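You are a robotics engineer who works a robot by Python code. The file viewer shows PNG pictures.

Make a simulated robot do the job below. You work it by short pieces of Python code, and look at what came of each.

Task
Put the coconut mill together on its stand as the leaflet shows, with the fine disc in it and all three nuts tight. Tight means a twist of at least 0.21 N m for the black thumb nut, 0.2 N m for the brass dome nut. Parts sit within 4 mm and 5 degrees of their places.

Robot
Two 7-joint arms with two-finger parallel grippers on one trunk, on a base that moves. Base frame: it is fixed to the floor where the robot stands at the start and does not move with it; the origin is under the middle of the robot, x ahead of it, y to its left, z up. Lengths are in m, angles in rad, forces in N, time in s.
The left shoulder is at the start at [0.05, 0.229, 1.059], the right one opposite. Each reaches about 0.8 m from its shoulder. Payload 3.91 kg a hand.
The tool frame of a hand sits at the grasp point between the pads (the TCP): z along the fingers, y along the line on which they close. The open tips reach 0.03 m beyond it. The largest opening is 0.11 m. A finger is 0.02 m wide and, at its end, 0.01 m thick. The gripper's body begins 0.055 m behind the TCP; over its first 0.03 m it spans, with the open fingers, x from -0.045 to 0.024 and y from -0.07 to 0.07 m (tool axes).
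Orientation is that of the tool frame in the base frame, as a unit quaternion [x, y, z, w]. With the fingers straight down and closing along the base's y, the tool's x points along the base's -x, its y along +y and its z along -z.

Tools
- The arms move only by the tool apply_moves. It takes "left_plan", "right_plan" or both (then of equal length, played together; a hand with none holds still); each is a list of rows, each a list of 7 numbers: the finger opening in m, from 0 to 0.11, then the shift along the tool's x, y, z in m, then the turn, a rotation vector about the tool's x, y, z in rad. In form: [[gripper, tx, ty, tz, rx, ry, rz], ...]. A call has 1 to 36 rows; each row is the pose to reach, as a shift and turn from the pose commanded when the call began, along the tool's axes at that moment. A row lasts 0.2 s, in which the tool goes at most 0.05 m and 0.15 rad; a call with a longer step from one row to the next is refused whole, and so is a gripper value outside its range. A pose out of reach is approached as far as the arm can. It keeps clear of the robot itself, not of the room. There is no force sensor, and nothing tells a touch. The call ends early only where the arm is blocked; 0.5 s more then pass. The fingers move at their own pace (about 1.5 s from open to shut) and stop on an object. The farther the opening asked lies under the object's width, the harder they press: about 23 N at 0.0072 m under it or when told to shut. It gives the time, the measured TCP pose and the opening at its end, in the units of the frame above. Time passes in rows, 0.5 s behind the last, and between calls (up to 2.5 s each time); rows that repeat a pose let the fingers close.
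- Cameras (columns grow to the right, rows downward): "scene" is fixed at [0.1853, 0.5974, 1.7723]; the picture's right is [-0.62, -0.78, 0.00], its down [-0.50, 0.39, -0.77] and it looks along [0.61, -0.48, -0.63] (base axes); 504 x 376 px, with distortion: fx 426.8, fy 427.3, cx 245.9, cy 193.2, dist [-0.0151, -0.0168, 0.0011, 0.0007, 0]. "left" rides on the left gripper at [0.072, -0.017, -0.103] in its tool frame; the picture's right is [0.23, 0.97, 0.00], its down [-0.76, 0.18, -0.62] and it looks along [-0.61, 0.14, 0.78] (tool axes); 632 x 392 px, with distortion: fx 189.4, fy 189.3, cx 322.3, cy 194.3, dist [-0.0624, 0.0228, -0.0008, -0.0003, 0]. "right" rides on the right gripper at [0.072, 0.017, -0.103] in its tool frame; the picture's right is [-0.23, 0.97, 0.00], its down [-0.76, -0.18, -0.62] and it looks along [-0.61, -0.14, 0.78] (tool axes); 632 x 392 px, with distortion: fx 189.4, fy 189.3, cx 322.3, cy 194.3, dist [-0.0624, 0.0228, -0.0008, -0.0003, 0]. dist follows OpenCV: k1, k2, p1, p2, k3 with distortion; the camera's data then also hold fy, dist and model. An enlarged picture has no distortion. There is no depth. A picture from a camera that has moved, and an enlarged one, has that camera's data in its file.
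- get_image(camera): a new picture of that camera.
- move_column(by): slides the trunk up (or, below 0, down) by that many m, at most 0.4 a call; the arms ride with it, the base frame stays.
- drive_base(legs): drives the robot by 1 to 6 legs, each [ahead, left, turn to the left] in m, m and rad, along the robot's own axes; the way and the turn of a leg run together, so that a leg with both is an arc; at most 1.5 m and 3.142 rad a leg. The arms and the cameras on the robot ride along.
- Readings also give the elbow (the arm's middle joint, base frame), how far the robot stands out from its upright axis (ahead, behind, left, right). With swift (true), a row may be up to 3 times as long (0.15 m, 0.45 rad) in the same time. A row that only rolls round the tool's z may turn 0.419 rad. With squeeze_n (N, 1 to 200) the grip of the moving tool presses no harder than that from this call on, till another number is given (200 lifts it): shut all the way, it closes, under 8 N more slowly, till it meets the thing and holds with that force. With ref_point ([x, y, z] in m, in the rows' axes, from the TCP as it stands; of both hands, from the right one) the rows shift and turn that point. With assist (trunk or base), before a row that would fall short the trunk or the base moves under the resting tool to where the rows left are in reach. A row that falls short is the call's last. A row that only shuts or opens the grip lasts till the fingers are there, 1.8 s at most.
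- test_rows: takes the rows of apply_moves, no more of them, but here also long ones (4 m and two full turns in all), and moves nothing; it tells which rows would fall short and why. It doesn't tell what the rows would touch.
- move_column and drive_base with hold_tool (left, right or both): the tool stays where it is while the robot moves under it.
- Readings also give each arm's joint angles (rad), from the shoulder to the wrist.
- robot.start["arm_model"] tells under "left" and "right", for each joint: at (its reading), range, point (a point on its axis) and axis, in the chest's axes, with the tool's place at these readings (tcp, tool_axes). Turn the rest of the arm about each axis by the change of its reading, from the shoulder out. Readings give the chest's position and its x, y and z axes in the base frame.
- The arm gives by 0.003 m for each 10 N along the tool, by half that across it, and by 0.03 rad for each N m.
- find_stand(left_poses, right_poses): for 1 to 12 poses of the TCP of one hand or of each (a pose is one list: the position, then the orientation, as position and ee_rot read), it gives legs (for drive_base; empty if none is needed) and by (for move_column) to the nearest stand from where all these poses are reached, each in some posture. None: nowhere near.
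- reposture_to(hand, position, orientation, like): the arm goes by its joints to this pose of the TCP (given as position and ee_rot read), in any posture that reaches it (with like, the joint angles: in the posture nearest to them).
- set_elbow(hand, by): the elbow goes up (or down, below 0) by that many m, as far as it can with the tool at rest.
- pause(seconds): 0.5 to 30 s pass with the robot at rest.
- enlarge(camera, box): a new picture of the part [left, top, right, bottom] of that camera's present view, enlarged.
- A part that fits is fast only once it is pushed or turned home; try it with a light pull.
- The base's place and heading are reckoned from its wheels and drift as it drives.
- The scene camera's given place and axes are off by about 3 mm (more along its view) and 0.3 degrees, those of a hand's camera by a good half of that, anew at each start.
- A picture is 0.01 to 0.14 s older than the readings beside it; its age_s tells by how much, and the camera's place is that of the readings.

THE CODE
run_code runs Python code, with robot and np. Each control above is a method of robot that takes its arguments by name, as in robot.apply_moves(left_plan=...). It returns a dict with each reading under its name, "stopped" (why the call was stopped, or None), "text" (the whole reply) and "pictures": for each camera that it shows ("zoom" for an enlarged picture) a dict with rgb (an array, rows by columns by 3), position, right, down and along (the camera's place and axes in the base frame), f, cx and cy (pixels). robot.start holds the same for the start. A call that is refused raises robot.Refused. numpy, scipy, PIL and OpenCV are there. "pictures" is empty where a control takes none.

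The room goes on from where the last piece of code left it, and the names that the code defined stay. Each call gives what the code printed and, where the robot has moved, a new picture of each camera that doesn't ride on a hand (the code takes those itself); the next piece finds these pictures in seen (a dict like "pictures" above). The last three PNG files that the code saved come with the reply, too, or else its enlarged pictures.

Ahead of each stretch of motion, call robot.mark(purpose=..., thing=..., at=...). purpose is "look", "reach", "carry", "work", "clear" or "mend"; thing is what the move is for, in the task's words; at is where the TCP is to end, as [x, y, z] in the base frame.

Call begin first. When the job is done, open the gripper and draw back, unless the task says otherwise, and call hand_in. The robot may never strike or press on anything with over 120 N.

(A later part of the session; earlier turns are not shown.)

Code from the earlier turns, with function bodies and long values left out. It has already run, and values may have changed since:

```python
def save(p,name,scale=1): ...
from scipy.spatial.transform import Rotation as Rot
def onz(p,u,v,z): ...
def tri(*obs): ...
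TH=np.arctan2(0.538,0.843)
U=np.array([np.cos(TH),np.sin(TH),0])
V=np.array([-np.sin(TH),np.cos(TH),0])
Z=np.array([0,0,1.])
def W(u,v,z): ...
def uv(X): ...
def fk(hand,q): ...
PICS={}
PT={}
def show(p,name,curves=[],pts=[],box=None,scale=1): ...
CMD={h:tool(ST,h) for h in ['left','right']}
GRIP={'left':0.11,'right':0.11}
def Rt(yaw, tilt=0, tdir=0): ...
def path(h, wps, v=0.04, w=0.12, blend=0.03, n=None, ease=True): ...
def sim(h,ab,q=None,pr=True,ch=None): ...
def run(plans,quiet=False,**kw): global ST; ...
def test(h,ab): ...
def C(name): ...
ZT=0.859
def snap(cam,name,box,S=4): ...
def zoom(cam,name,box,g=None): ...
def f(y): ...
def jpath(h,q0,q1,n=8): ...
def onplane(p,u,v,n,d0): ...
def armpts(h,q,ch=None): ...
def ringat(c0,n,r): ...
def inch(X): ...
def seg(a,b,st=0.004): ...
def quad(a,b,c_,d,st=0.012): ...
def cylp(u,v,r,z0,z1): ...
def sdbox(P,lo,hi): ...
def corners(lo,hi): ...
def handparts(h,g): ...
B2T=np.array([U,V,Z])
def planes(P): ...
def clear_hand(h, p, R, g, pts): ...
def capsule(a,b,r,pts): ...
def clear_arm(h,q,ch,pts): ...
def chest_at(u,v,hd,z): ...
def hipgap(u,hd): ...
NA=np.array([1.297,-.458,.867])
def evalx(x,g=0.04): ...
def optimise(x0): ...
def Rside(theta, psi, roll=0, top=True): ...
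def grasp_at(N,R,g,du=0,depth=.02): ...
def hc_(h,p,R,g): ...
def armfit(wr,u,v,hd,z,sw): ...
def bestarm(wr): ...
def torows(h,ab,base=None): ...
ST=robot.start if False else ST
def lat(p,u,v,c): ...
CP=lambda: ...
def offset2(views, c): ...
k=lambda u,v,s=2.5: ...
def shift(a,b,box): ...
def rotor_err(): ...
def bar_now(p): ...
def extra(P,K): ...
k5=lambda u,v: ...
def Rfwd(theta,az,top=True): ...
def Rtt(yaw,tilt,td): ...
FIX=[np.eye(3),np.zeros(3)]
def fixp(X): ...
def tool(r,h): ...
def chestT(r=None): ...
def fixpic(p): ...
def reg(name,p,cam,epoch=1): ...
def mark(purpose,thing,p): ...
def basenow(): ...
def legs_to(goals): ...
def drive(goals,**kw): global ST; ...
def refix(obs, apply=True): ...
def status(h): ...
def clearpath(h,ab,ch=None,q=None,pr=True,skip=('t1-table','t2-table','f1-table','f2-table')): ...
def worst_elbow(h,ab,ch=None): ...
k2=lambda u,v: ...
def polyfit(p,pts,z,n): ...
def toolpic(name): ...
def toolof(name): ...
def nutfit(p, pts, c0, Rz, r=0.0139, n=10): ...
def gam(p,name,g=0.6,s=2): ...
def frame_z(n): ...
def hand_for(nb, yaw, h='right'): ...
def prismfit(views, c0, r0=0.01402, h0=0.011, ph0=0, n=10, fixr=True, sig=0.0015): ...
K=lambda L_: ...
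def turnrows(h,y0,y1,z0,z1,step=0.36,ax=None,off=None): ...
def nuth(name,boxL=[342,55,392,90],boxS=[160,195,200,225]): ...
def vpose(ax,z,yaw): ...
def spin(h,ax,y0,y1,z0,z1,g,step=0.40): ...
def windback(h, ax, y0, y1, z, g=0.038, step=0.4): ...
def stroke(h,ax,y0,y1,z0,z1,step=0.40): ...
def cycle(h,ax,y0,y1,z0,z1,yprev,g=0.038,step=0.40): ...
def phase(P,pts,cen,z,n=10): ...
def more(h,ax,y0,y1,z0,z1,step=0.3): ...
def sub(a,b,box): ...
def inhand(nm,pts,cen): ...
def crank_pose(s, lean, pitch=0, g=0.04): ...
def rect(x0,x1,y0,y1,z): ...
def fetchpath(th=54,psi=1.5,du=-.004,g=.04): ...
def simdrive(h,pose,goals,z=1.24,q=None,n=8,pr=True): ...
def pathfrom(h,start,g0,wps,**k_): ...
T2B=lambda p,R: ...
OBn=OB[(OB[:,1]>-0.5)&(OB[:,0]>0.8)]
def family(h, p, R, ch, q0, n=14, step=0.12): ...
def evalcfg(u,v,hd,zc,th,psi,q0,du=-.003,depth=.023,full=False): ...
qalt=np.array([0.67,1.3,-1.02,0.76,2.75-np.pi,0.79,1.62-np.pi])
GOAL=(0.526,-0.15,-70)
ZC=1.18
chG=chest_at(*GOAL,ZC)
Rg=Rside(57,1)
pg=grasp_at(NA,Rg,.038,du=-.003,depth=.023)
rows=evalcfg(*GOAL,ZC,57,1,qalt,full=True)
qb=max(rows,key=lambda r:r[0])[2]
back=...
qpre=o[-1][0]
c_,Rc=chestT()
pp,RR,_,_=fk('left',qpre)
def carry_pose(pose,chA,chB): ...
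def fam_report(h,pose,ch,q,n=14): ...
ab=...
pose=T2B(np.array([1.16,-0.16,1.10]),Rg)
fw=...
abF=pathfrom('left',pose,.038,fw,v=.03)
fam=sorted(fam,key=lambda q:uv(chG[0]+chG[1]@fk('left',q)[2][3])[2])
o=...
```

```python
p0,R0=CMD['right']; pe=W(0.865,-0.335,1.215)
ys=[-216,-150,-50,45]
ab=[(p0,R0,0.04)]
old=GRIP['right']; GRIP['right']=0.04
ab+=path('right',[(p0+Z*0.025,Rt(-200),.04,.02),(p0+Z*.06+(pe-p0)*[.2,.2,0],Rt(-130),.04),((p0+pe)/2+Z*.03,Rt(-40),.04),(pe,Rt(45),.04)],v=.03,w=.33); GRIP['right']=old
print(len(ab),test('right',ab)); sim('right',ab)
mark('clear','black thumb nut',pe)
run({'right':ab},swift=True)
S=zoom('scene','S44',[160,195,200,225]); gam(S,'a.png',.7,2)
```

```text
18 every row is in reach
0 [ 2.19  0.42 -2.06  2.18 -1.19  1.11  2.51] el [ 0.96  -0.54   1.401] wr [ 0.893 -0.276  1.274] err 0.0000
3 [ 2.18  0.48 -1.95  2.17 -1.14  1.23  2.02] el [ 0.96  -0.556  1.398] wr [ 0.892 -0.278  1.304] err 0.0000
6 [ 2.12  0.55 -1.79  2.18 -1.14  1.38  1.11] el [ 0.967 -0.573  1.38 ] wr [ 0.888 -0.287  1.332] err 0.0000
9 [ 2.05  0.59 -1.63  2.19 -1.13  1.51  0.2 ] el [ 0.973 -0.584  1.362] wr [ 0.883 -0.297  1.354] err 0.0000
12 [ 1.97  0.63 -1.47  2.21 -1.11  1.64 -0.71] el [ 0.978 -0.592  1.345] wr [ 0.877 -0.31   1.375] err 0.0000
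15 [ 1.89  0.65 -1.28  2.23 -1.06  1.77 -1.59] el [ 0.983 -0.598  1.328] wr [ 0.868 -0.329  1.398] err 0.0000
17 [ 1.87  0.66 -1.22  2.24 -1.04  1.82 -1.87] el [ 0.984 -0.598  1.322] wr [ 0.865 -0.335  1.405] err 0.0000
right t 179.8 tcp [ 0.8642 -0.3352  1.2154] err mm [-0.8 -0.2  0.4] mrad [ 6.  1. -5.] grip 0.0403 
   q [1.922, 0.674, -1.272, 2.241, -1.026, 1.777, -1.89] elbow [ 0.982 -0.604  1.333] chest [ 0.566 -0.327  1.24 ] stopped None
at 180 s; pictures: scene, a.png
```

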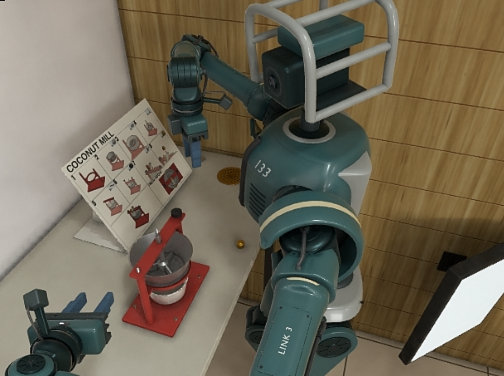

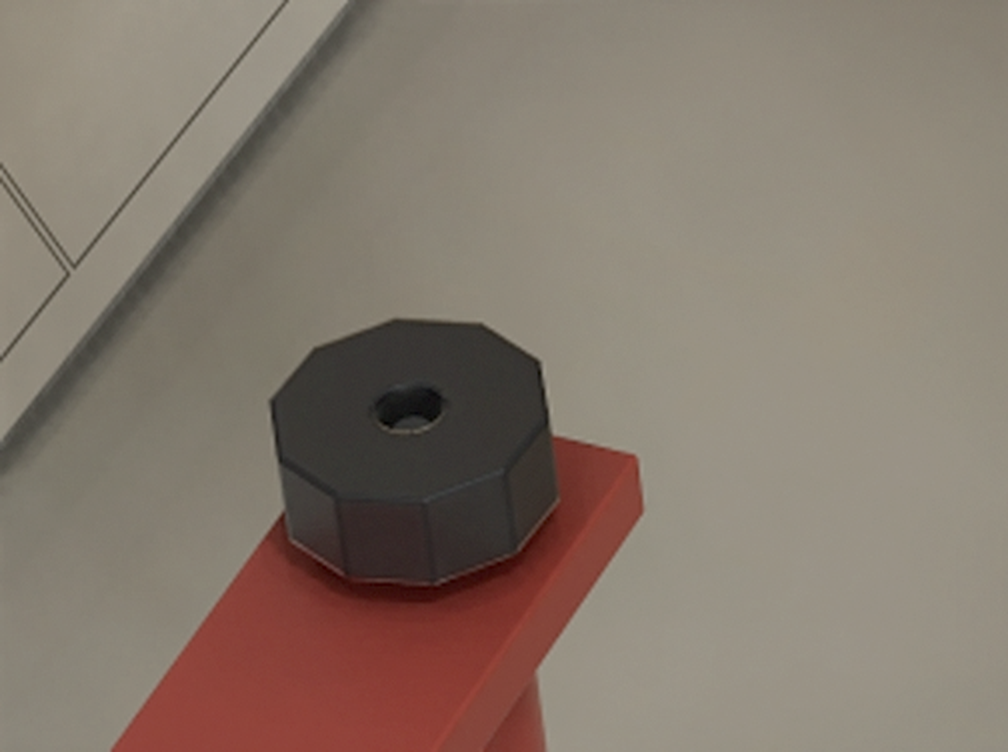

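```python
qpre=np.array([0.86,2.43,-1.46,1.77,0.08,0.92,-1.74])
now=carry_pose(pose,chG,chestT())
def repost(h,p,R,like):
    global ST
    r=robot.reposture_to(hand=h,position=[float(x) for x in FIX[0].T@(p-FIX[1])],orientation=[float(x) for x in Rot.from_matrix(FIX[0].T@R).as_quat()],like=[float(x) for x in like]); ST=r; CMD[h]=(p,R); status(h); return r
mark('reach','black thumb nut',now[0])
try:
    r=repost('left',*now,qpre); print(r['text'][-300:])
except robot.Refused as e: print('refused',e)
```

```text
left t 185.0 tcp [0.567  0.3079 1.1602] err mm [0.4 0.5 0.3] mrad [1. 1. 3.] grip 0.0396 
   q [0.885, 2.426, -1.466, 1.778, 0.042, 0.918, -1.709] elbow [0.295 0.048 1.384] chest [ 0.566 -0.326  1.241] stopped None
, 1.775, -1.887]
right_elbow: [1.1473, 0.0195, 1.3349]
trunk travel left (down, up): [-0.46, 0.043]
robot x, y, heading: [0.6518, 0.0323, 0.937]
stands out: [0.356, 0.295, 0.687, 0.473]
chest position: [0.6522, 0.0296, 1.241]
chest axes: [[0.593, 0.8052, 0.0], [-0.8052, 0.593, 0.0], [0.0, 0.0, 1.0]]
at 185 s; pictures: scene
```

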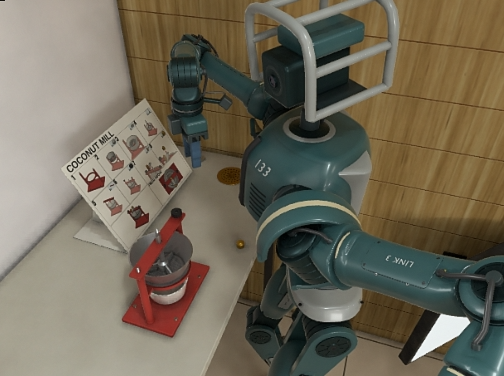

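```python
mark('reach','black thumb nut',pose[0])
r=robot.move_column(by=-0.06); ST=r
for h in CMD: CMD[h]=(CMD[h][0]-Z*0.06,CMD[h][1])
print(r['stopped'],r['chest position'])
print(legs_to([(0.54,-0.215,-3),GOAL]))
drive([(0.54,-0.215,-3),GOAL]); print(ST['text'][:300] if ST['stopped'] else '')
```

```text
None [0.6514, 0.0291, 1.1824]
[[-0.01031087428936461, 0.11270249847002022, -0.41745385164704807], [-0.05287925229191794, 0.04652928963914064, -1.1693705988362009]]
base [ 0.5258 -0.1573  0.    ] -71.0 None
left t 190.9 tcp [ 1.16   -0.1791  1.1011] err mm [0. 0. 0.] mrad [0. 0. 0.] grip 0.0396 
   q [0.89, 2.423, -1.468, 1.777, 0.037, 0.916, -1.705] elbow [0.911 0.103 1.319] chest [ 0.526 -0.157  1.183] stopped None
right t 190.9 tcp [ 0.5059 -0.4546  1.1567] err mm [0. 0. 0.] mrad [-0.  0.  0.] grip 0.0403 
   q [1.918, 0.675, -1.278, 2.246, -1.031, 1.772, -1.887] elbow [ 0.233 -0.563  1.275] chest [ 0.526 -0.157  1.183] stopped None
at 191 s; pictures: scene
```

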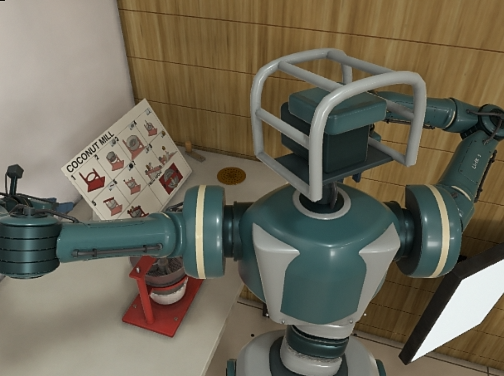

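```python
L=snap('left','L45',[140,20,520,250],S=3); print(L['rgb'].shape)
show(C('L45'),'a.png',pts=[PT[n] for n in ['nutA','fin1','footL','lfBL','lfTL','wc2']])
lf=robot.get_image(camera='left')['pictures']['left']; reg('L45f',lf,'left',1); PICS['L45f']['grp']='L45'; save(lf,'b.png',2)
rf=robot.get_image(camera='right')['pictures']['right']; save(rf,'c.png',2)
```

```text
(681, 1136, 3)
at 191 s; pictures: a.png, b.png, c.png
```

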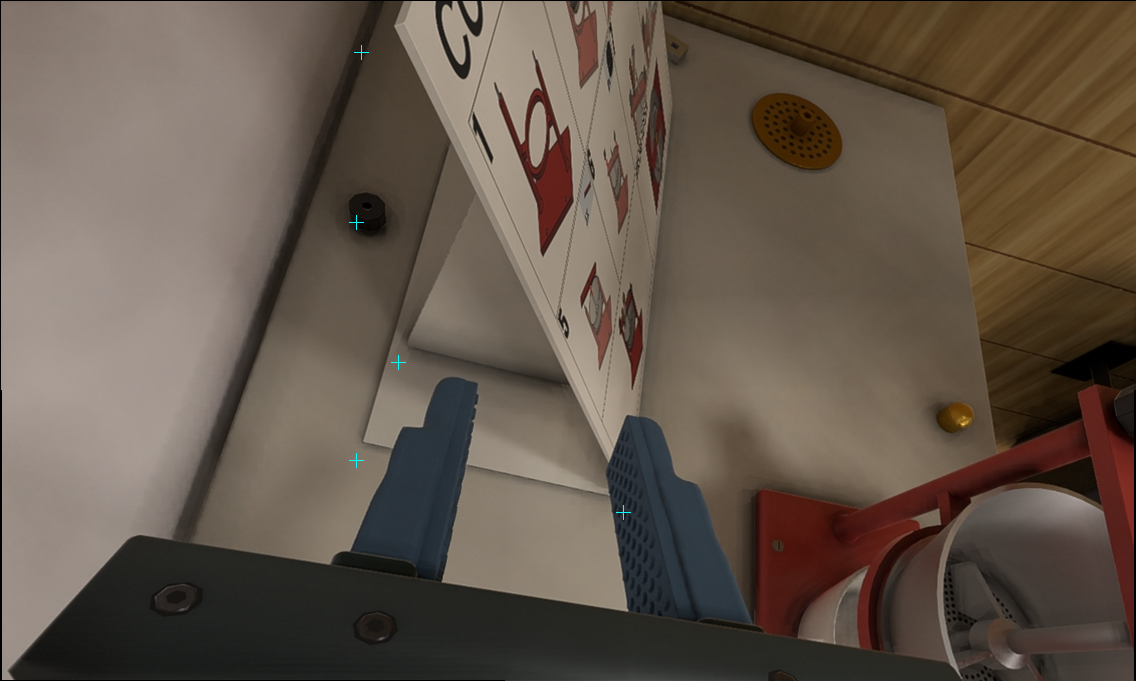

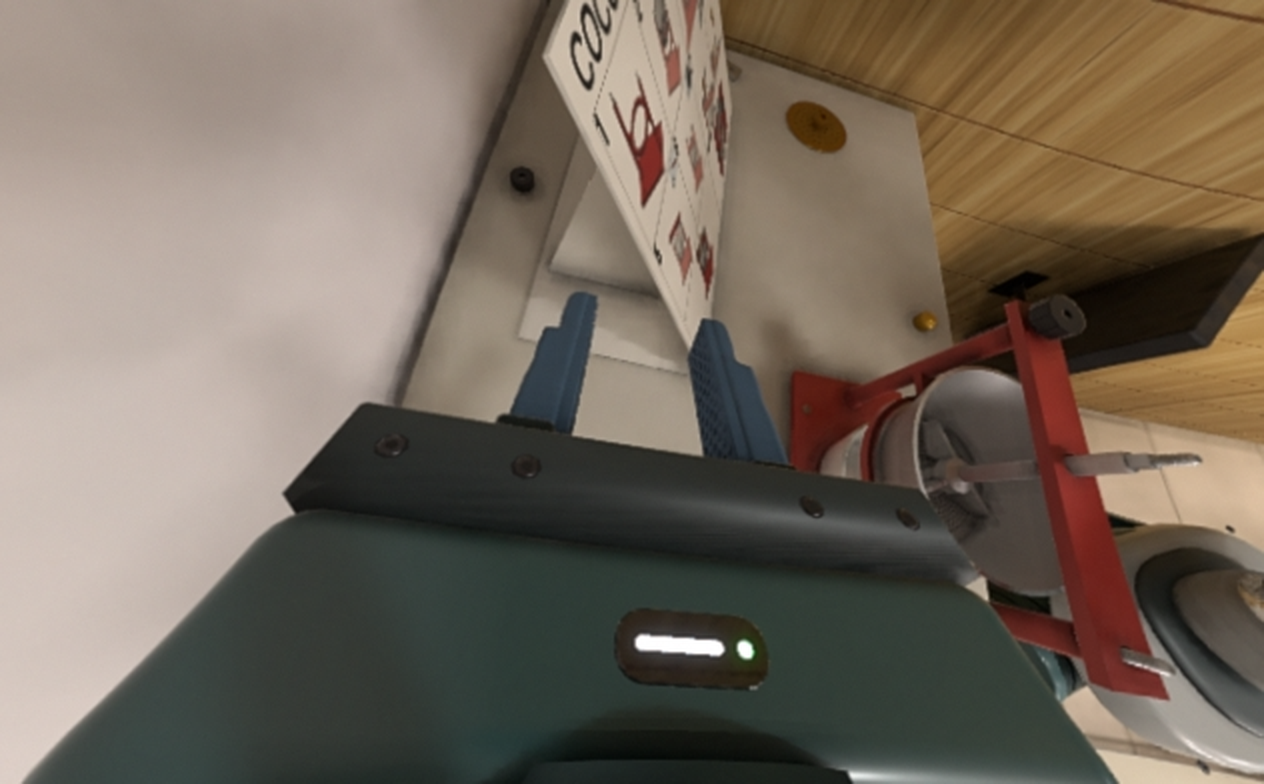

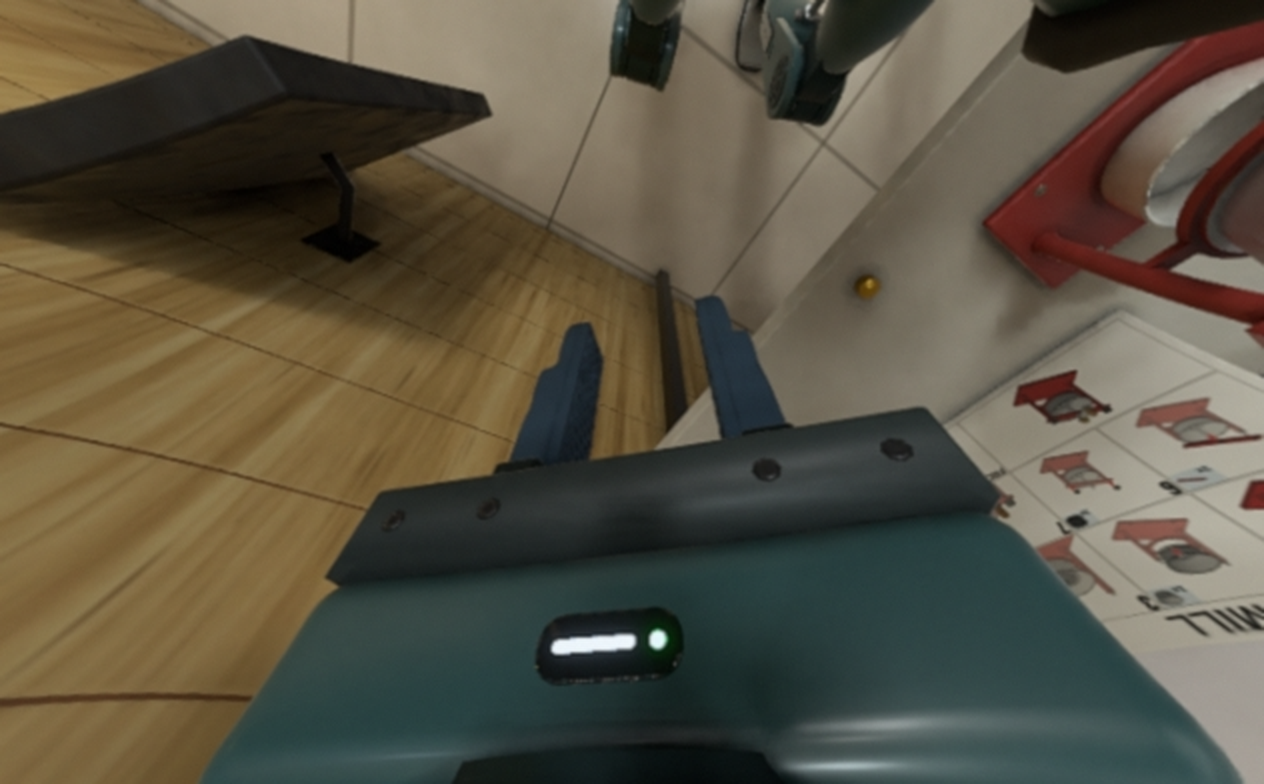

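```python
refix([('L45','nutA',(367,206),1.5),('L45','fin1',(408,344),2),('L45','footL',(363,442),1.5),('L45','lfTL',(404,24),5),('L45','sFR',(778,546),1),('L45','coarse',(807,115),1),('L45','tcorner',(943,107),2),('L45f','tip',k2(1201,460),1.5),('L45f','studL',k2(1171,672),1.5)])
show(C('L45'),'a.png',pts=[PT[n] for n in ['nutA','fin1','footL','lfBL','lfTL','sFR','coarse','tcorner']])
b,a=basenow(); print(uv(b),np.degrees(a-TH)); status('left'); print((B2T@CMD['left'][1]).round(3),Rg.round(3))
z=zoom('left','L45n',[245,75,280,105],'L45'); gam(z,'b.png',.45,2)
```

```text
shift mm [1.4 7.6 0. ] turn deg 0.91 res [ 0.5  1.4 -0.5  1.   1.  -0.1 -3.9 -1.2  0.1 -0.6  0.6 -0.2 -0.6  1.2 -0.8  0.4  0.7 -0.6]
[ 0.5268 -0.1555  0.    ] -70.13125677255437
left t 190.9 tcp [ 1.1613 -0.1672  1.1011] err mm [0. 0. 0.] mrad [0. 0. 0.] grip 0.0396 
   q [0.89, 2.423, -1.468, 1.777, 0.037, 0.916, -1.705] elbow [0.908 0.111 1.319] chest [ 0.527 -0.155  1.183] stopped None
[[ 0.009 -1.     0.016]
 [-0.548 -0.018 -0.836]
 [ 0.837 -0.001 -0.548]] [[ 0.01  -1.     0.015]
 [-0.545 -0.017 -0.839]
 [ 0.839 -0.    -0.545]]
at 191 s; pictures: a.png, b.png
```

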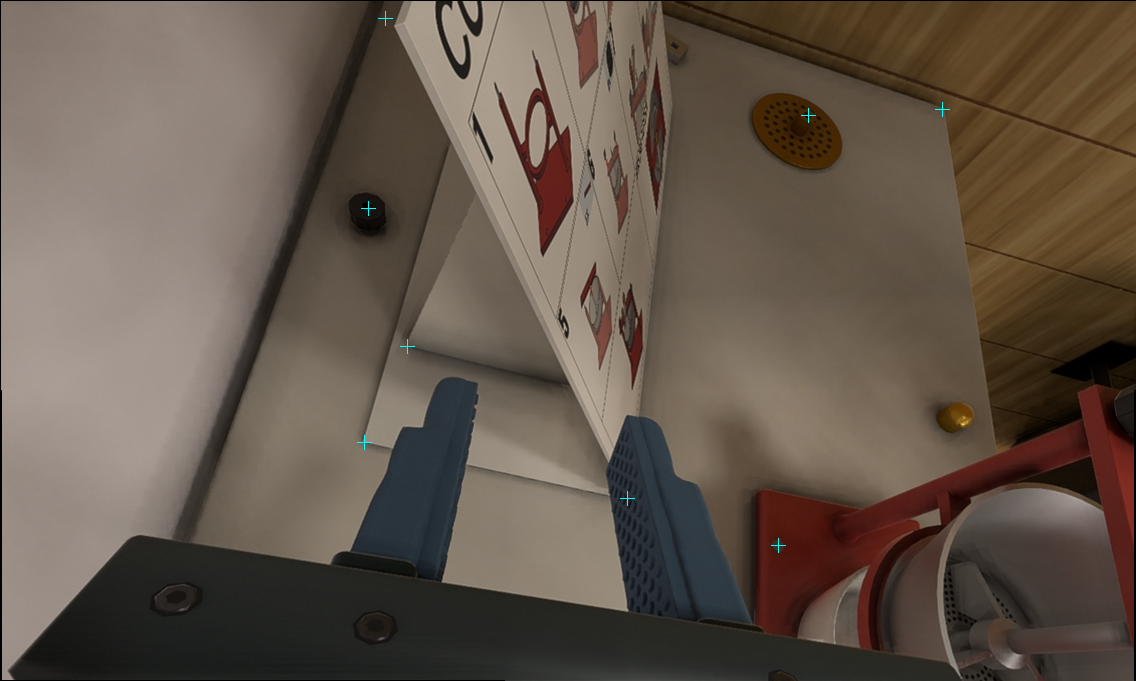

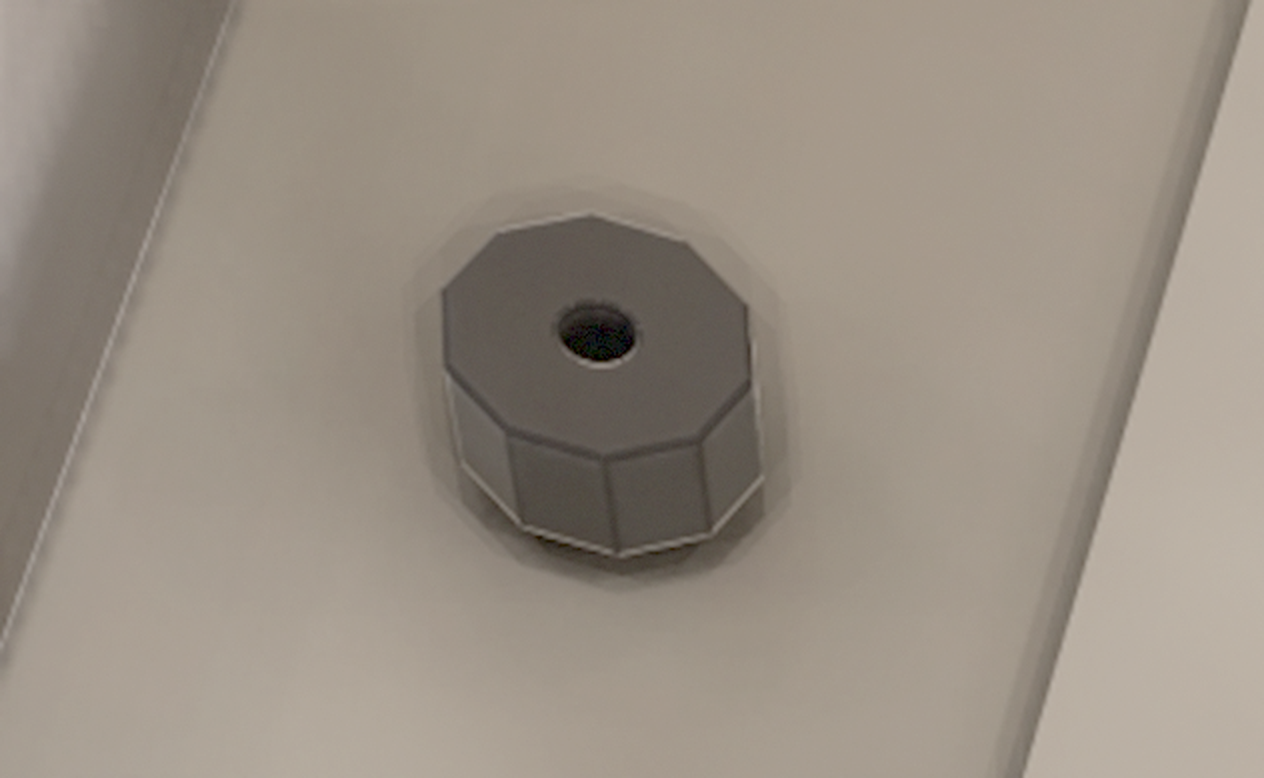

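```python
v=(C('L45n'),K([(591,215),(686,242),(748,306),(750,383),(700,440),(606,457),(509,429),(446,365),(443,291),(497,235)]),K([(463,465),(523,526),(619,554),(711,532),(763,479)]),k2(598,333))
x,Rn=prismfit([v],PT['nutA'],r0=.01372)
print(uv(onz(C('L45n'),*k2(598,333),0.8738)))
Rg=Rside(57,1); pg=grasp_at(NA,Rg,.038,du=-.003,depth=.023)
fw=[(*T2B(np.array([1.265,-0.20,1.02]),Rg),.038),(*T2B(pg+[-.003,.14,.06],Rg),.038),(*T2B(pg+[0,0.03,.02],Rg),.038),(*T2B(pg,Rg),.038)]
ab=path('left',fw,v=.03); print(test('left',ab)); o=clearpath('left',ab)
for x_,a_ in zip(o,ab):
    ca=clear_arm('left',x_[0],chestT(),OBn)[2]; print(uv(a_[0]).round(3),x_[1].round(3),{k_:round(v_*1000) for k_,v_ in ca.items()})
```

```text
top [ 1.2963 -0.4557  0.8765] axis [ 0.0005 -0.0169  0.9999] phase 34.34133206888166 h 0.010645236935428265 r 0.01372 rms 0.1259534916475642 shifts [array([ 0.    , -0.0001, -0.0001])]
[ 1.2973 -0.4585  0.8738]
every row is in reach
t2 72; t2 67; t1 59; t1 55; body-wall 51; body-wall 36; body-wall 28; body-wall 22; body-wall 16; body-wall 12; body-wall 10; body-wall 9; body-wall 9; body 6; body 5; body 5 
  q [ 0.98  1.21 -1.47  0.7  -0.15  0.79 -1.65] el [ 1.062 -0.13   1.114]
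[ 1.167 -0.169  1.096] [0.914 0.107 1.32 ] {'flange': 156, 'wrist': 155, 'fore': 157, 'elbow': 245, 'upper': 140}
[ 1.184 -0.174  1.084] [0.932 0.101 1.309] {'flange': 139, 'wrist': 138, 'fore': 140, 'elbow': 240, 'upper': 135}
[ 1.206 -0.182  1.066] [0.954 0.09  1.294] {'flange': 116, 'wrist': 115, 'fore': 117, 'elbow': 232, 'upper': 127}
[ 1.229 -0.189  1.048] [0.975 0.078 1.277] {'flange': 94, 'wrist': 92, 'fore': 95, 'elbow': 223, 'upper': 120}
[ 1.251 -0.197  1.03 ] [0.994 0.063 1.26 ] {'flange': 72, 'wrist': 70, 'fore': 73, 'elbow': 212, 'upper': 112}
[ 1.266 -0.211  1.013] [1.01  0.048 1.244] {'flange': 57, 'wrist': 55, 'fore': 58, 'elbow': 199, 'upper': 105}
[ 1.274 -0.233  0.995] [1.022 0.033 1.23 ] {'flange': 49, 'wrist': 47, 'fore': 50, 'elbow': 187, 'upper': 98}
[ 1.28  -0.256  0.978] [1.033 0.017 1.216] {'flange': 43, 'wrist': 41, 'fore': 44, 'elbow': 176, 'upper': 91}
[ 1.286 -0.279  0.96 ] [ 1.043 -0.001  1.201] {'flange': 37, 'wrist': 35, 'fore': 38, 'elbow': 164, 'upper': 83}
[ 1.29  -0.304  0.945] [ 1.051 -0.019  1.186] {'flange': 33, 'wrist': 31, 'fore': 34, 'elbow': 154, 'upper': 76}
[ 1.292 -0.331  0.934] [ 1.057 -0.036  1.172] {'flange': 31, 'wrist': 30, 'fore': 32, 'elbow': 145, 'upper': 69}
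[ 1.292 -0.359  0.924] [ 1.061 -0.055  1.158] {'flange': 31, 'wrist': 30, 'fore': 31, 'elbow': 137, 'upper': 62}
[ 1.293 -0.387  0.913] [ 1.064 -0.077  1.145] {'flange': 30, 'wrist': 29, 'fore': 31, 'elbow': 116, 'upper': 55}
[ 1.294 -0.414  0.901] [ 1.064 -0.102  1.13 ] {'flange': 29, 'wrist': 29, 'fore': 30, 'elbow': 89, 'upper': 48}
[ 1.294 -0.432  0.89 ] [ 1.063 -0.122  1.119] {'flange': 29, 'wrist': 29, 'fore': 29, 'elbow': 69, 'upper': 38}
[ 1.294 -0.439  0.886] [ 1.062 -0.13   1.114] {'flange': 29, 'wrist': 29, 'fore': 24, 'elbow': 61, 'upper': 33}
at 191 s; pictures: scene
```

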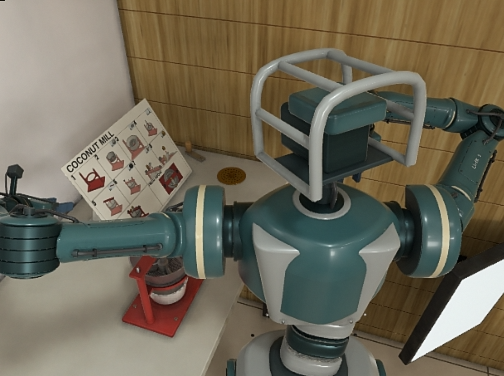

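```python
pi_=np.array([1.290,-0.345,0.94])
ab=path('left',[(*T2B(np.array([1.262,-0.205,1.025]),Rg),.038),(*T2B(pi_,Rg),.038)],v=.032)
mark('reach','black thumb nut',B2T.T@pg)
run({'left':ab})
L=snap('left','L46',[200,20,440,220],S=4); print(L['rgb'].shape)
show(C('L46'),'a.png',pts=[PT[n] for n in ['nutA','fin1','wc2']])
S=zoom('scene','S46',[0,120,170,280]); save(S,'b.png',2)
```

```text
left t 193.6 tcp [ 1.2885 -0.346   0.9394] err mm [-1.5 -1.  -0.6] mrad [ 1.  6. -3.] grip 0.0379 
   q [0.878, 1.559, -1.412, 1.038, -0.094, 0.803, -1.669] elbow [ 1.06  -0.043  1.17 ] chest [ 0.527 -0.155  1.183] stopped None
(790, 970, 3)
at 194 s; pictures: scene, a.png, b.png
```

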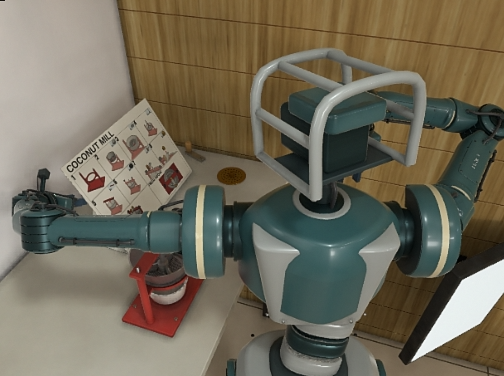

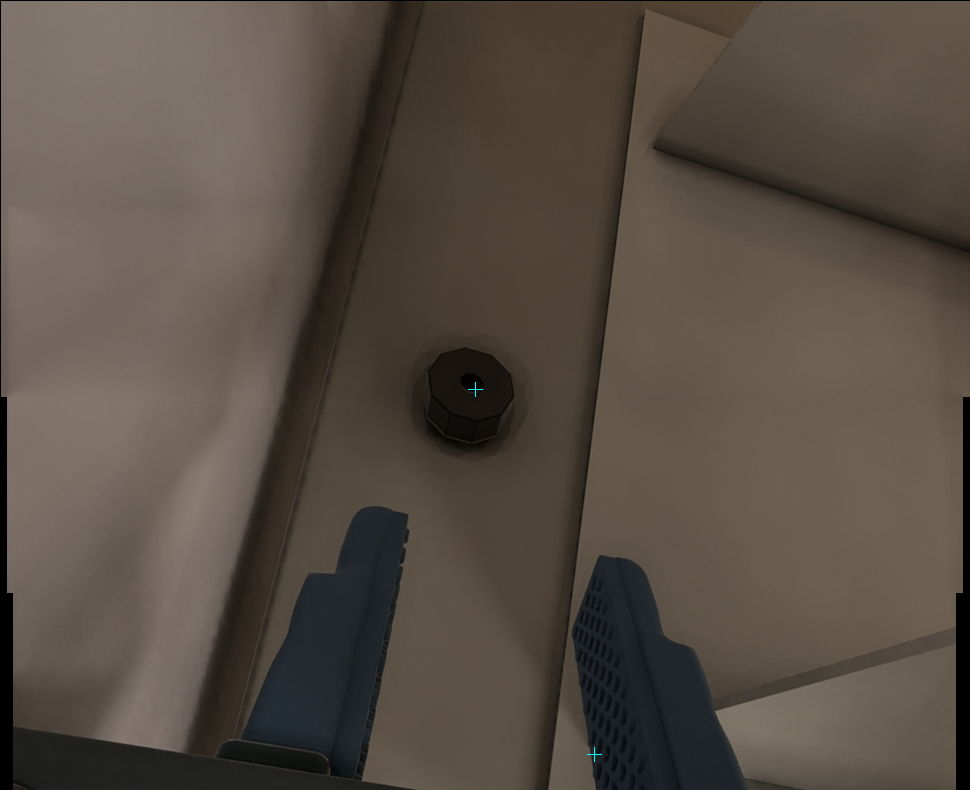

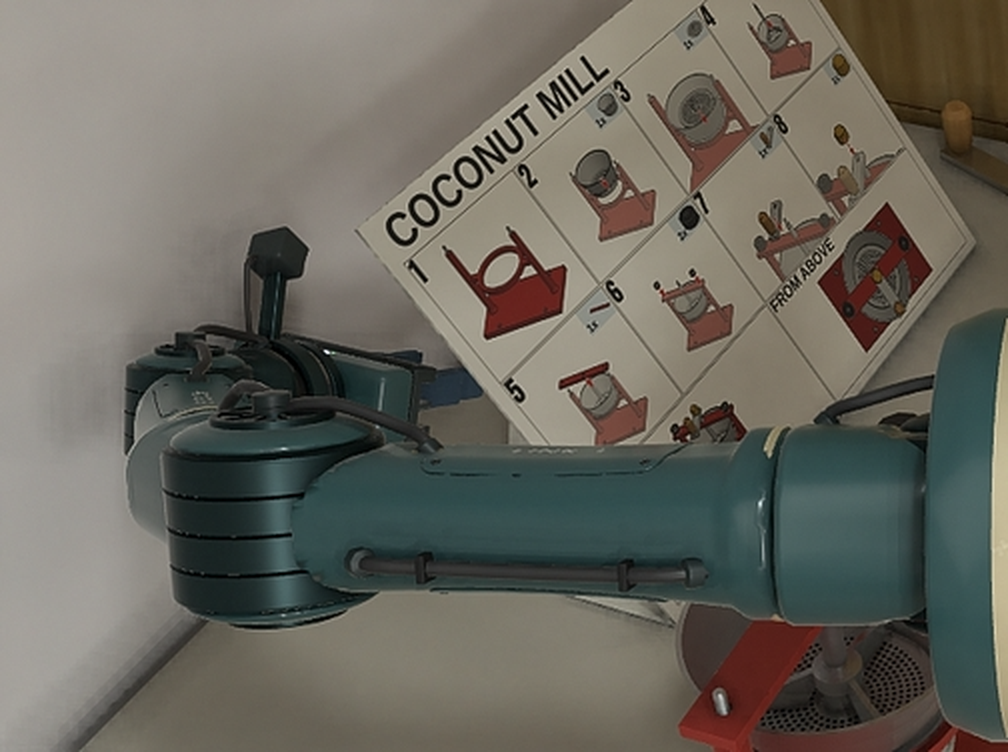

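```python
z=zoom('left','L46n',[302,100,334,126],'L46'); gam(z,'b.png',.45,2)
print(uv(onz(C('L46'),471,382,0.8738)),uv(tri((C('L46'),471,382),(C('L45n'),*k2(598,333)))[0]))
print('table back edge',[uv(onz(C('L46'),*q,ZT)).round(4) for q in [(420,10),(343,322),(285,545)]])
print('foot edge',[uv(onz(C('L46'),*q,ZT+.002)).round(4) for q in [(645,11),(600,360),(552,760)]])
print('fin',[uv(onplane(C('L46'),*q,V,-0.355)).round(4) for q in [(720,703),(955,636)]])
print(uv(toolof('L46')[0]),uv(tool(ST,'left')[0]))
```

```text
[ 1.2979 -0.459   0.8738] [ 1.2979 -0.4603  0.8721]
table back edge [array([ 1.3442, -0.6456,  0.859 ]), array([ 1.3421, -0.4828,  0.859 ]), array([ 1.3419, -0.3984,  0.859 ])]
foot edge [array([ 1.2518, -0.6894,  0.861 ]), array([ 1.2547, -0.4936,  0.861 ]), array([ 1.2558, -0.349 ,  0.861 ])]
fin [array([ 1.2326, -0.355 ,  0.9136]), array([ 1.2173, -0.355 ,  0.9624])]
[ 1.2873 -0.3453  0.9378] [ 1.2885 -0.346   0.9394]
at 194 s; pictures: b.png
```

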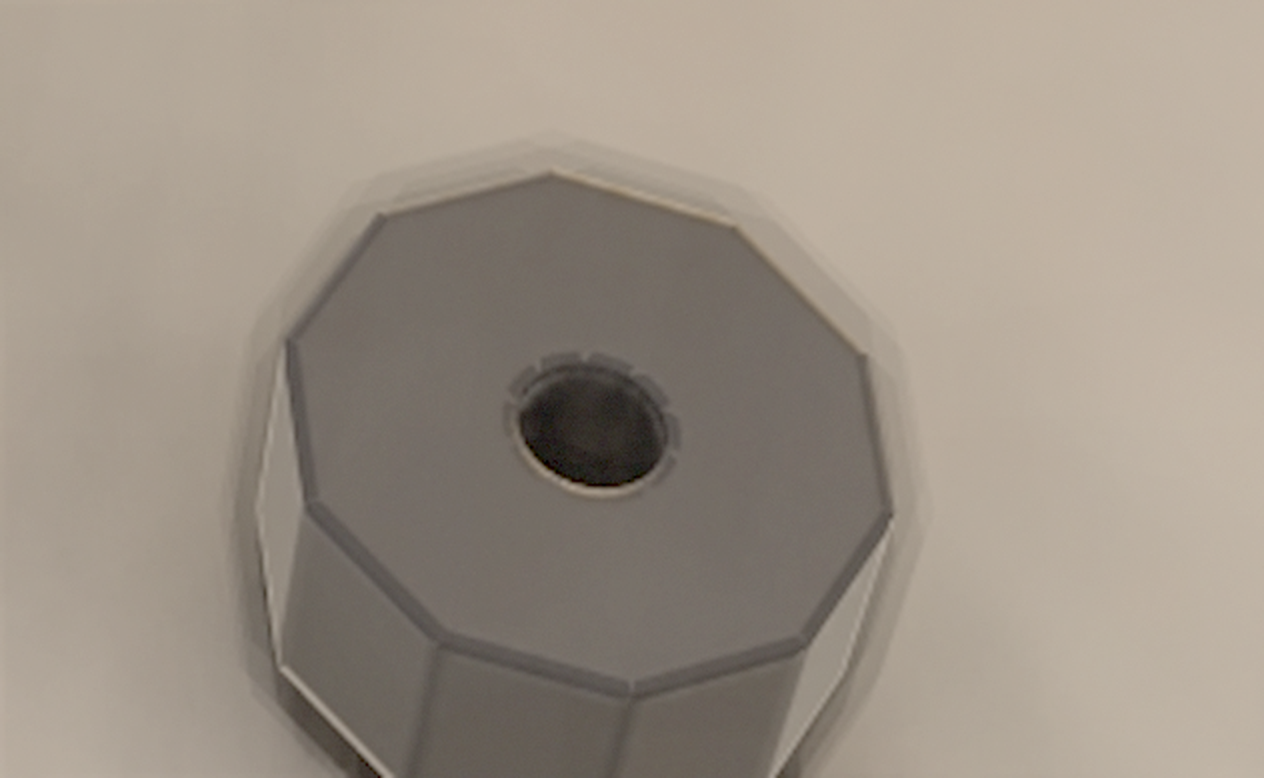

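```python
pts=K([(553,171),(736,224),(868,354),(894,516),(807,645),(631,699),(436,647),(305,508),(285,340),(382,213)])
xN,phN=nutfit(C('L46n'),pts,PT['nutA'],np.array([U,V,Z]).T,r=.01402); print(uv(xN),phN)
pt_,Rt_=toolof('L46n'); print(uv(pt_),uv(toolof('L46')[0]), uv(Rot.from_matrix(Rt_@CMD['left'][1].T).as_rotvec()))
xN2,_=nutfit(toolpic('L46n'),pts,Rt_.T@(xN-pt_),Rt_.T@np.array([U,V,Z]).T,r=.01402); print('in tool',xN2,' via CMD',uv(CMD['left'][0]+CMD['left'][1]@xN2))
```

```text
[ 1.2977 -0.4603  0.8716] -2.00066563818822
[ 1.2873 -0.3453  0.9378] [ 1.2873 -0.3453  0.9378] [-0.0005  0.0039 -0.0066]
in tool [ 0.0071 -0.0094  0.1326]  via CMD [ 1.3014 -0.4599  0.8737]
at 194 s; pictures: none, as the robot has not moved
```

```python
Rg=Rside(56.5,0.7); NAc=np.array([1.3005,-0.460,0.8685]); pg=grasp_at(NAc,Rg,.038,du=-.002,depth=.0215)+Z*0.0005; print(pg)
ab=path('left',[(*T2B(pg+[-.001,0.03,.022],Rg),.038),(*T2B(pg,Rg),.038,.015)],v=.025,blend=0.015); print(test('left',ab))
o=sim('left',ab,pr=False); print(o[-1][0].round(2),o[-1][1].round(3),o[-1][3],clear_arm('left',o[-1][0],chestT(),OBn)[2])
```

```text
[ 1.2983 -0.4421  0.8864]
every row is in reach
[ 0.96  1.18 -1.39  0.64 -0.24  0.83 -1.62] [ 1.061 -0.138  1.108] 3.1609026571395024e-06 {'flange': np.float64(0.023995431013917025), 'wrist': np.float64(0.023954749899146845), 'fore': np.float64(0.021366774652295674), 'elbow': np.float64(0.054530816371199345), 'upper': np.float64(0.028150041557380476)}
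at 194 s; pictures: scene
```

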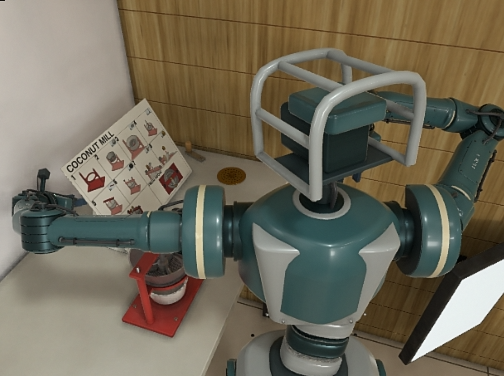

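```python
mark('reach','black thumb nut',ab[-1][0])
run({'left':ab})
z=zoom('left','L47',[252,90,372,210]); gam(z,'a.png',.5,2)
S=zoom('scene','S47',[0,120,170,280]); save(S,'b.png',2)
```

```text
left t 195.5 tcp [ 1.2978 -0.4434  0.8849] err mm [-0.5 -1.3 -1.5] mrad [ 0.  6. -7.] grip 0.0379 
   q [0.953, 1.175, -1.377, 0.634, -0.253, 0.834, -1.611] elbow [ 1.061 -0.138  1.108] chest [ 0.527 -0.155  1.183] stopped None
at 195 s; pictures: scene, a.png, b.png
```

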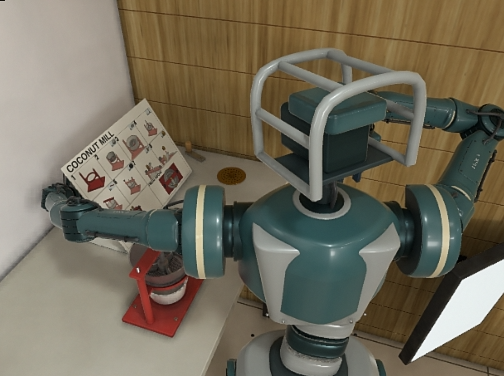

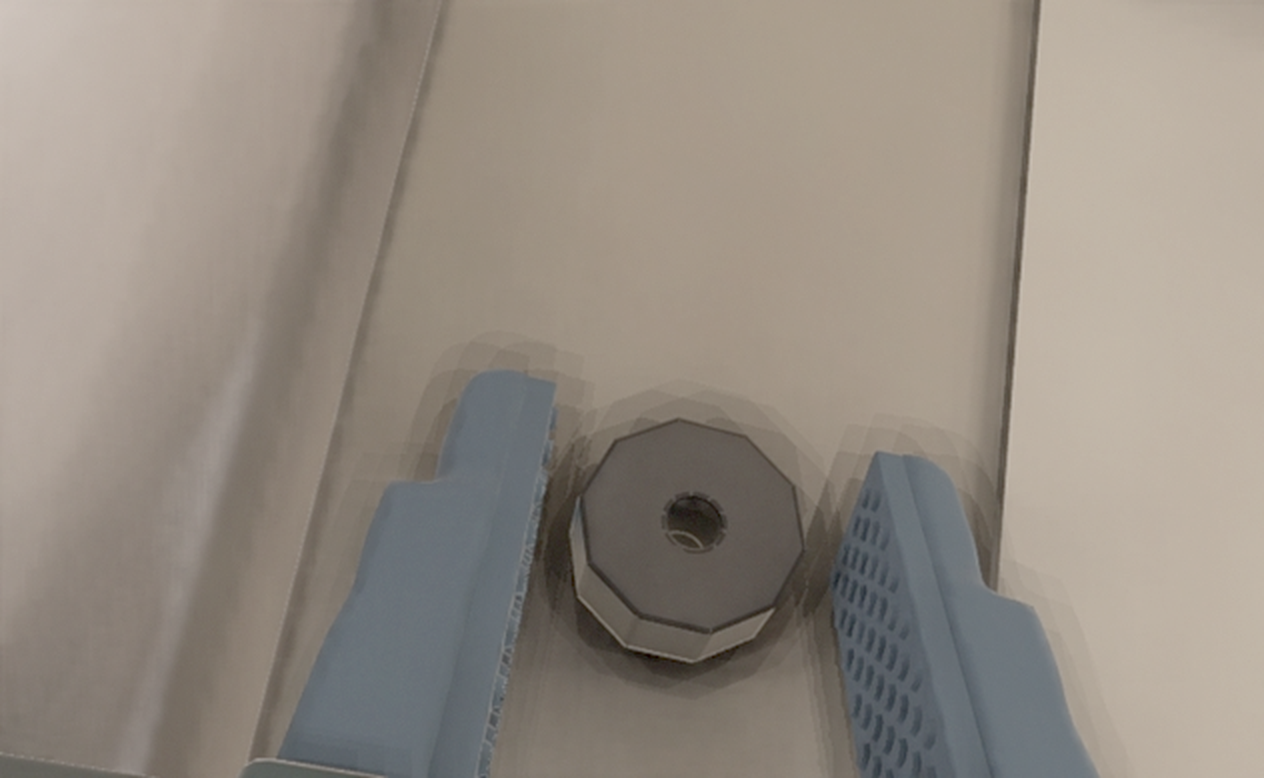

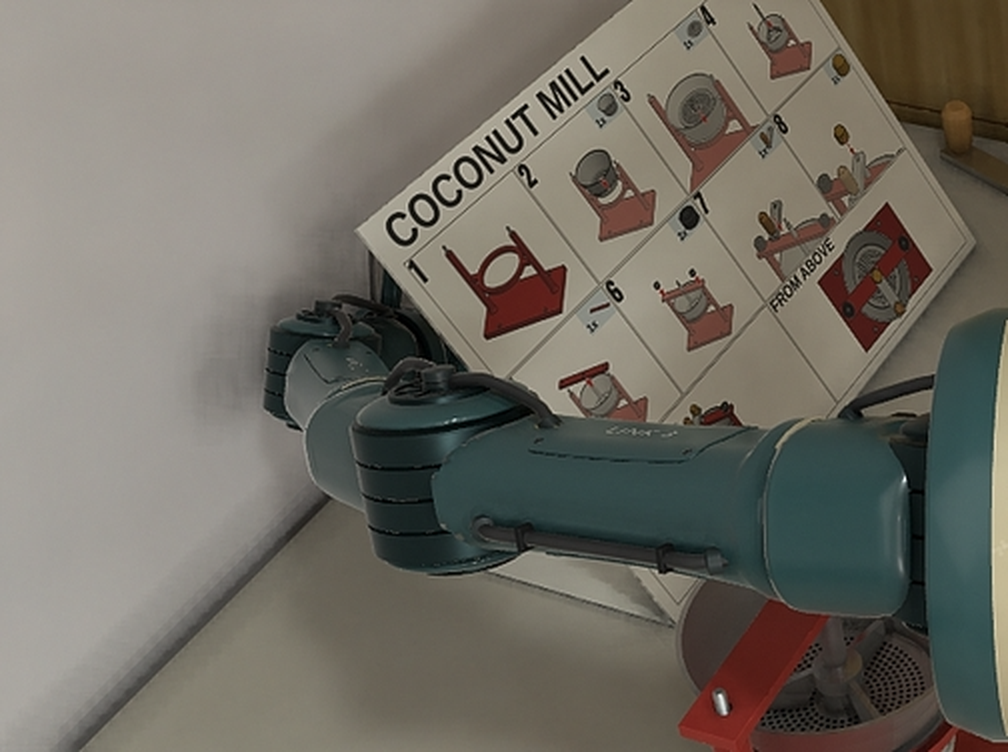

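```python
pts=K([(679,418),(747,434),(795,486),(806,549),(775,609),(710,633),(640,618),(591,566),(580,501),(614,443)])
Rl_=CMD['left'][1]; xN2,ph_=nutfit(toolpic('L47'),pts,np.array([0,0,.02]),Rl_.T@np.array([U,V,Z]).T,r=.01402); print('top in tool',xN2,ph_,'mid',xN2-Rl_.T@Z*.0053,'bottom',xN2-Rl_.T@Z*.0107)
```

```text
top in tool [-0.0014 -0.0008  0.022 ] -1.1183777669240076 mid [-0.0059 -0.0008  0.0249] bottom [-0.0104 -0.0008  0.0279]
at 195 s; pictures: none, as the robot has not moved
```

```python
run({'left':[(*CMD['left'],0.0)]*2})
z=zoom('left','L48',[252,90,372,210]); gam(z,'a.png',.5,2)
```

```text
left t 196.2 tcp [ 1.2978 -0.4434  0.8849] err mm [-0.5 -1.3 -1.5] mrad [-1.  4. -4.] grip 0.0258 
   q [0.953, 1.175, -1.377, 0.634, -0.253, 0.833, -1.611] elbow [ 1.061 -0.138  1.108] chest [ 0.527 -0.155  1.183] stopped None
at 196 s; pictures: scene, a.png
```

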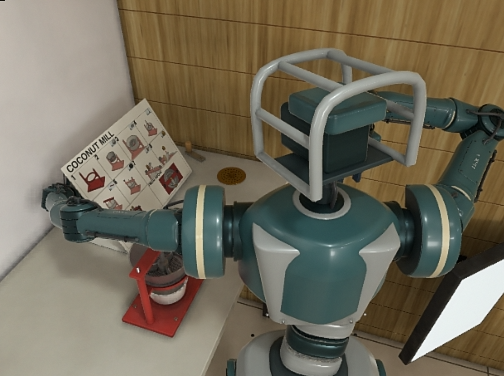

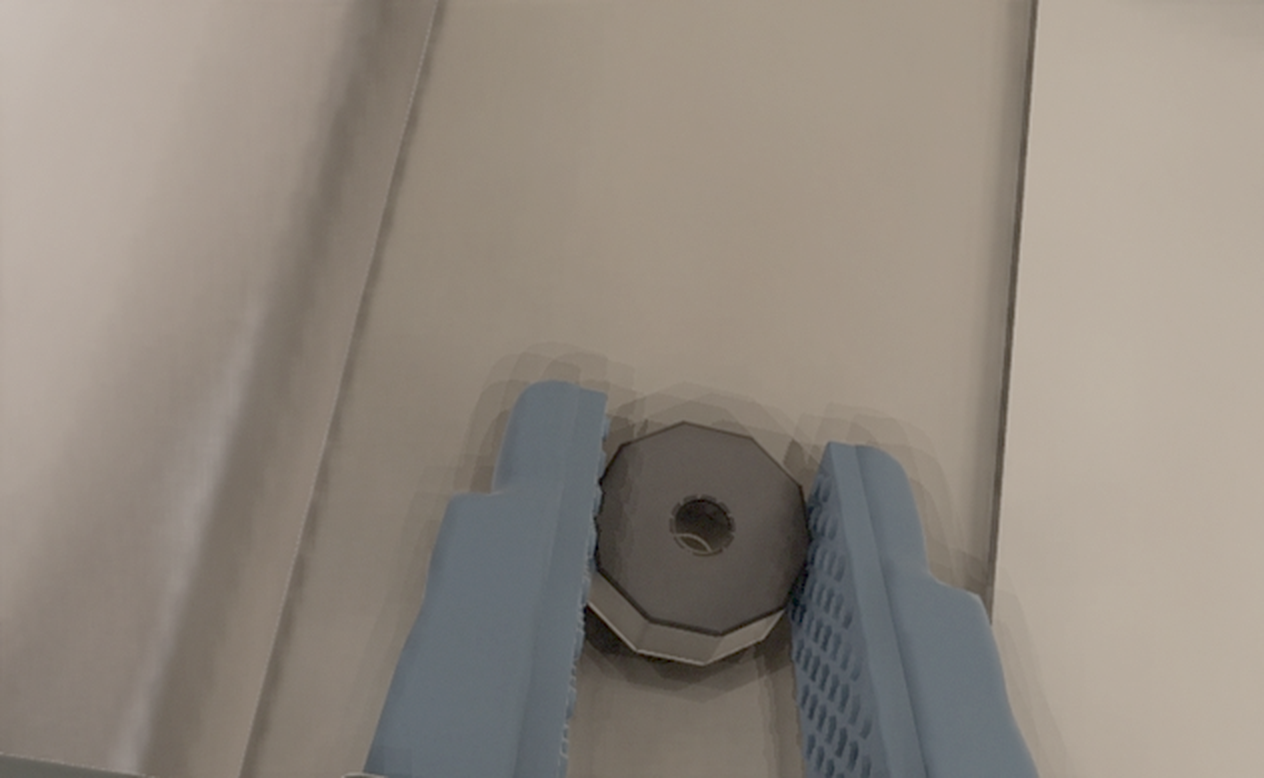

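```python
P1=(0.545,-0.25,0)
pout=np.array([1.17,-0.15,1.11])
ab=path('left',[(*T2B(pg+[-.001,0.008,.016],Rg),0.0,.015),(*T2B(np.array([1.291,-0.345,0.945]),Rg),0.0),(*T2B(np.array([1.262,-0.205,1.025]),Rg),0.0),(*T2B(pout,Rg),0.0)],v=.032,blend=0.025)
print(test('left',ab)); o=sim('left',ab,pr=False)
print([round(min(clear_arm('left',x[0],chestT(),OBn)[2].values())*1000) for x in o],[round(hc_('left',B2T@a[0]-[.002,0,0],B2T@a[1],.028)[0]*1000) for a in ab]); print(o[-1][0].round(2))
q=simdrive('left',T2B(pout,Rg),[(0.522,-0.185,-50),(0.525,-0.215,-28),P1],z=1.183,q=o[-1][0])
```

```text
every row is in reach
[23, 25, 27, 29, 31, 34, 39, 44, 49, 55, 66, 85, 106, 126, 140, 143] [5, 6, 8, 10, 12, 16, 21, 27, 32, 38, 49, 68, 86, 99, 111, 115]
[ 0.87  2.43 -1.47  1.71  0.05  0.99 -1.72]
(0.522, -0.185, -50) [ 0.54  2.03 -0.89  1.63 -0.13  0.93 -1.51] el [0.91 0.15 1.29] err 0.0000
(0.525, -0.215, -28) [-0.77  2.06  0.49  1.39 -0.13  0.97 -1.48] el [0.91 0.15 1.28] err 0.0000
(0.545, -0.25, 0) [-1.15  2.57  0.92  1.18 -0.06  1.07 -1.52] el [0.85 0.13 1.28] err 0.0506
at 196 s; pictures: scene
```

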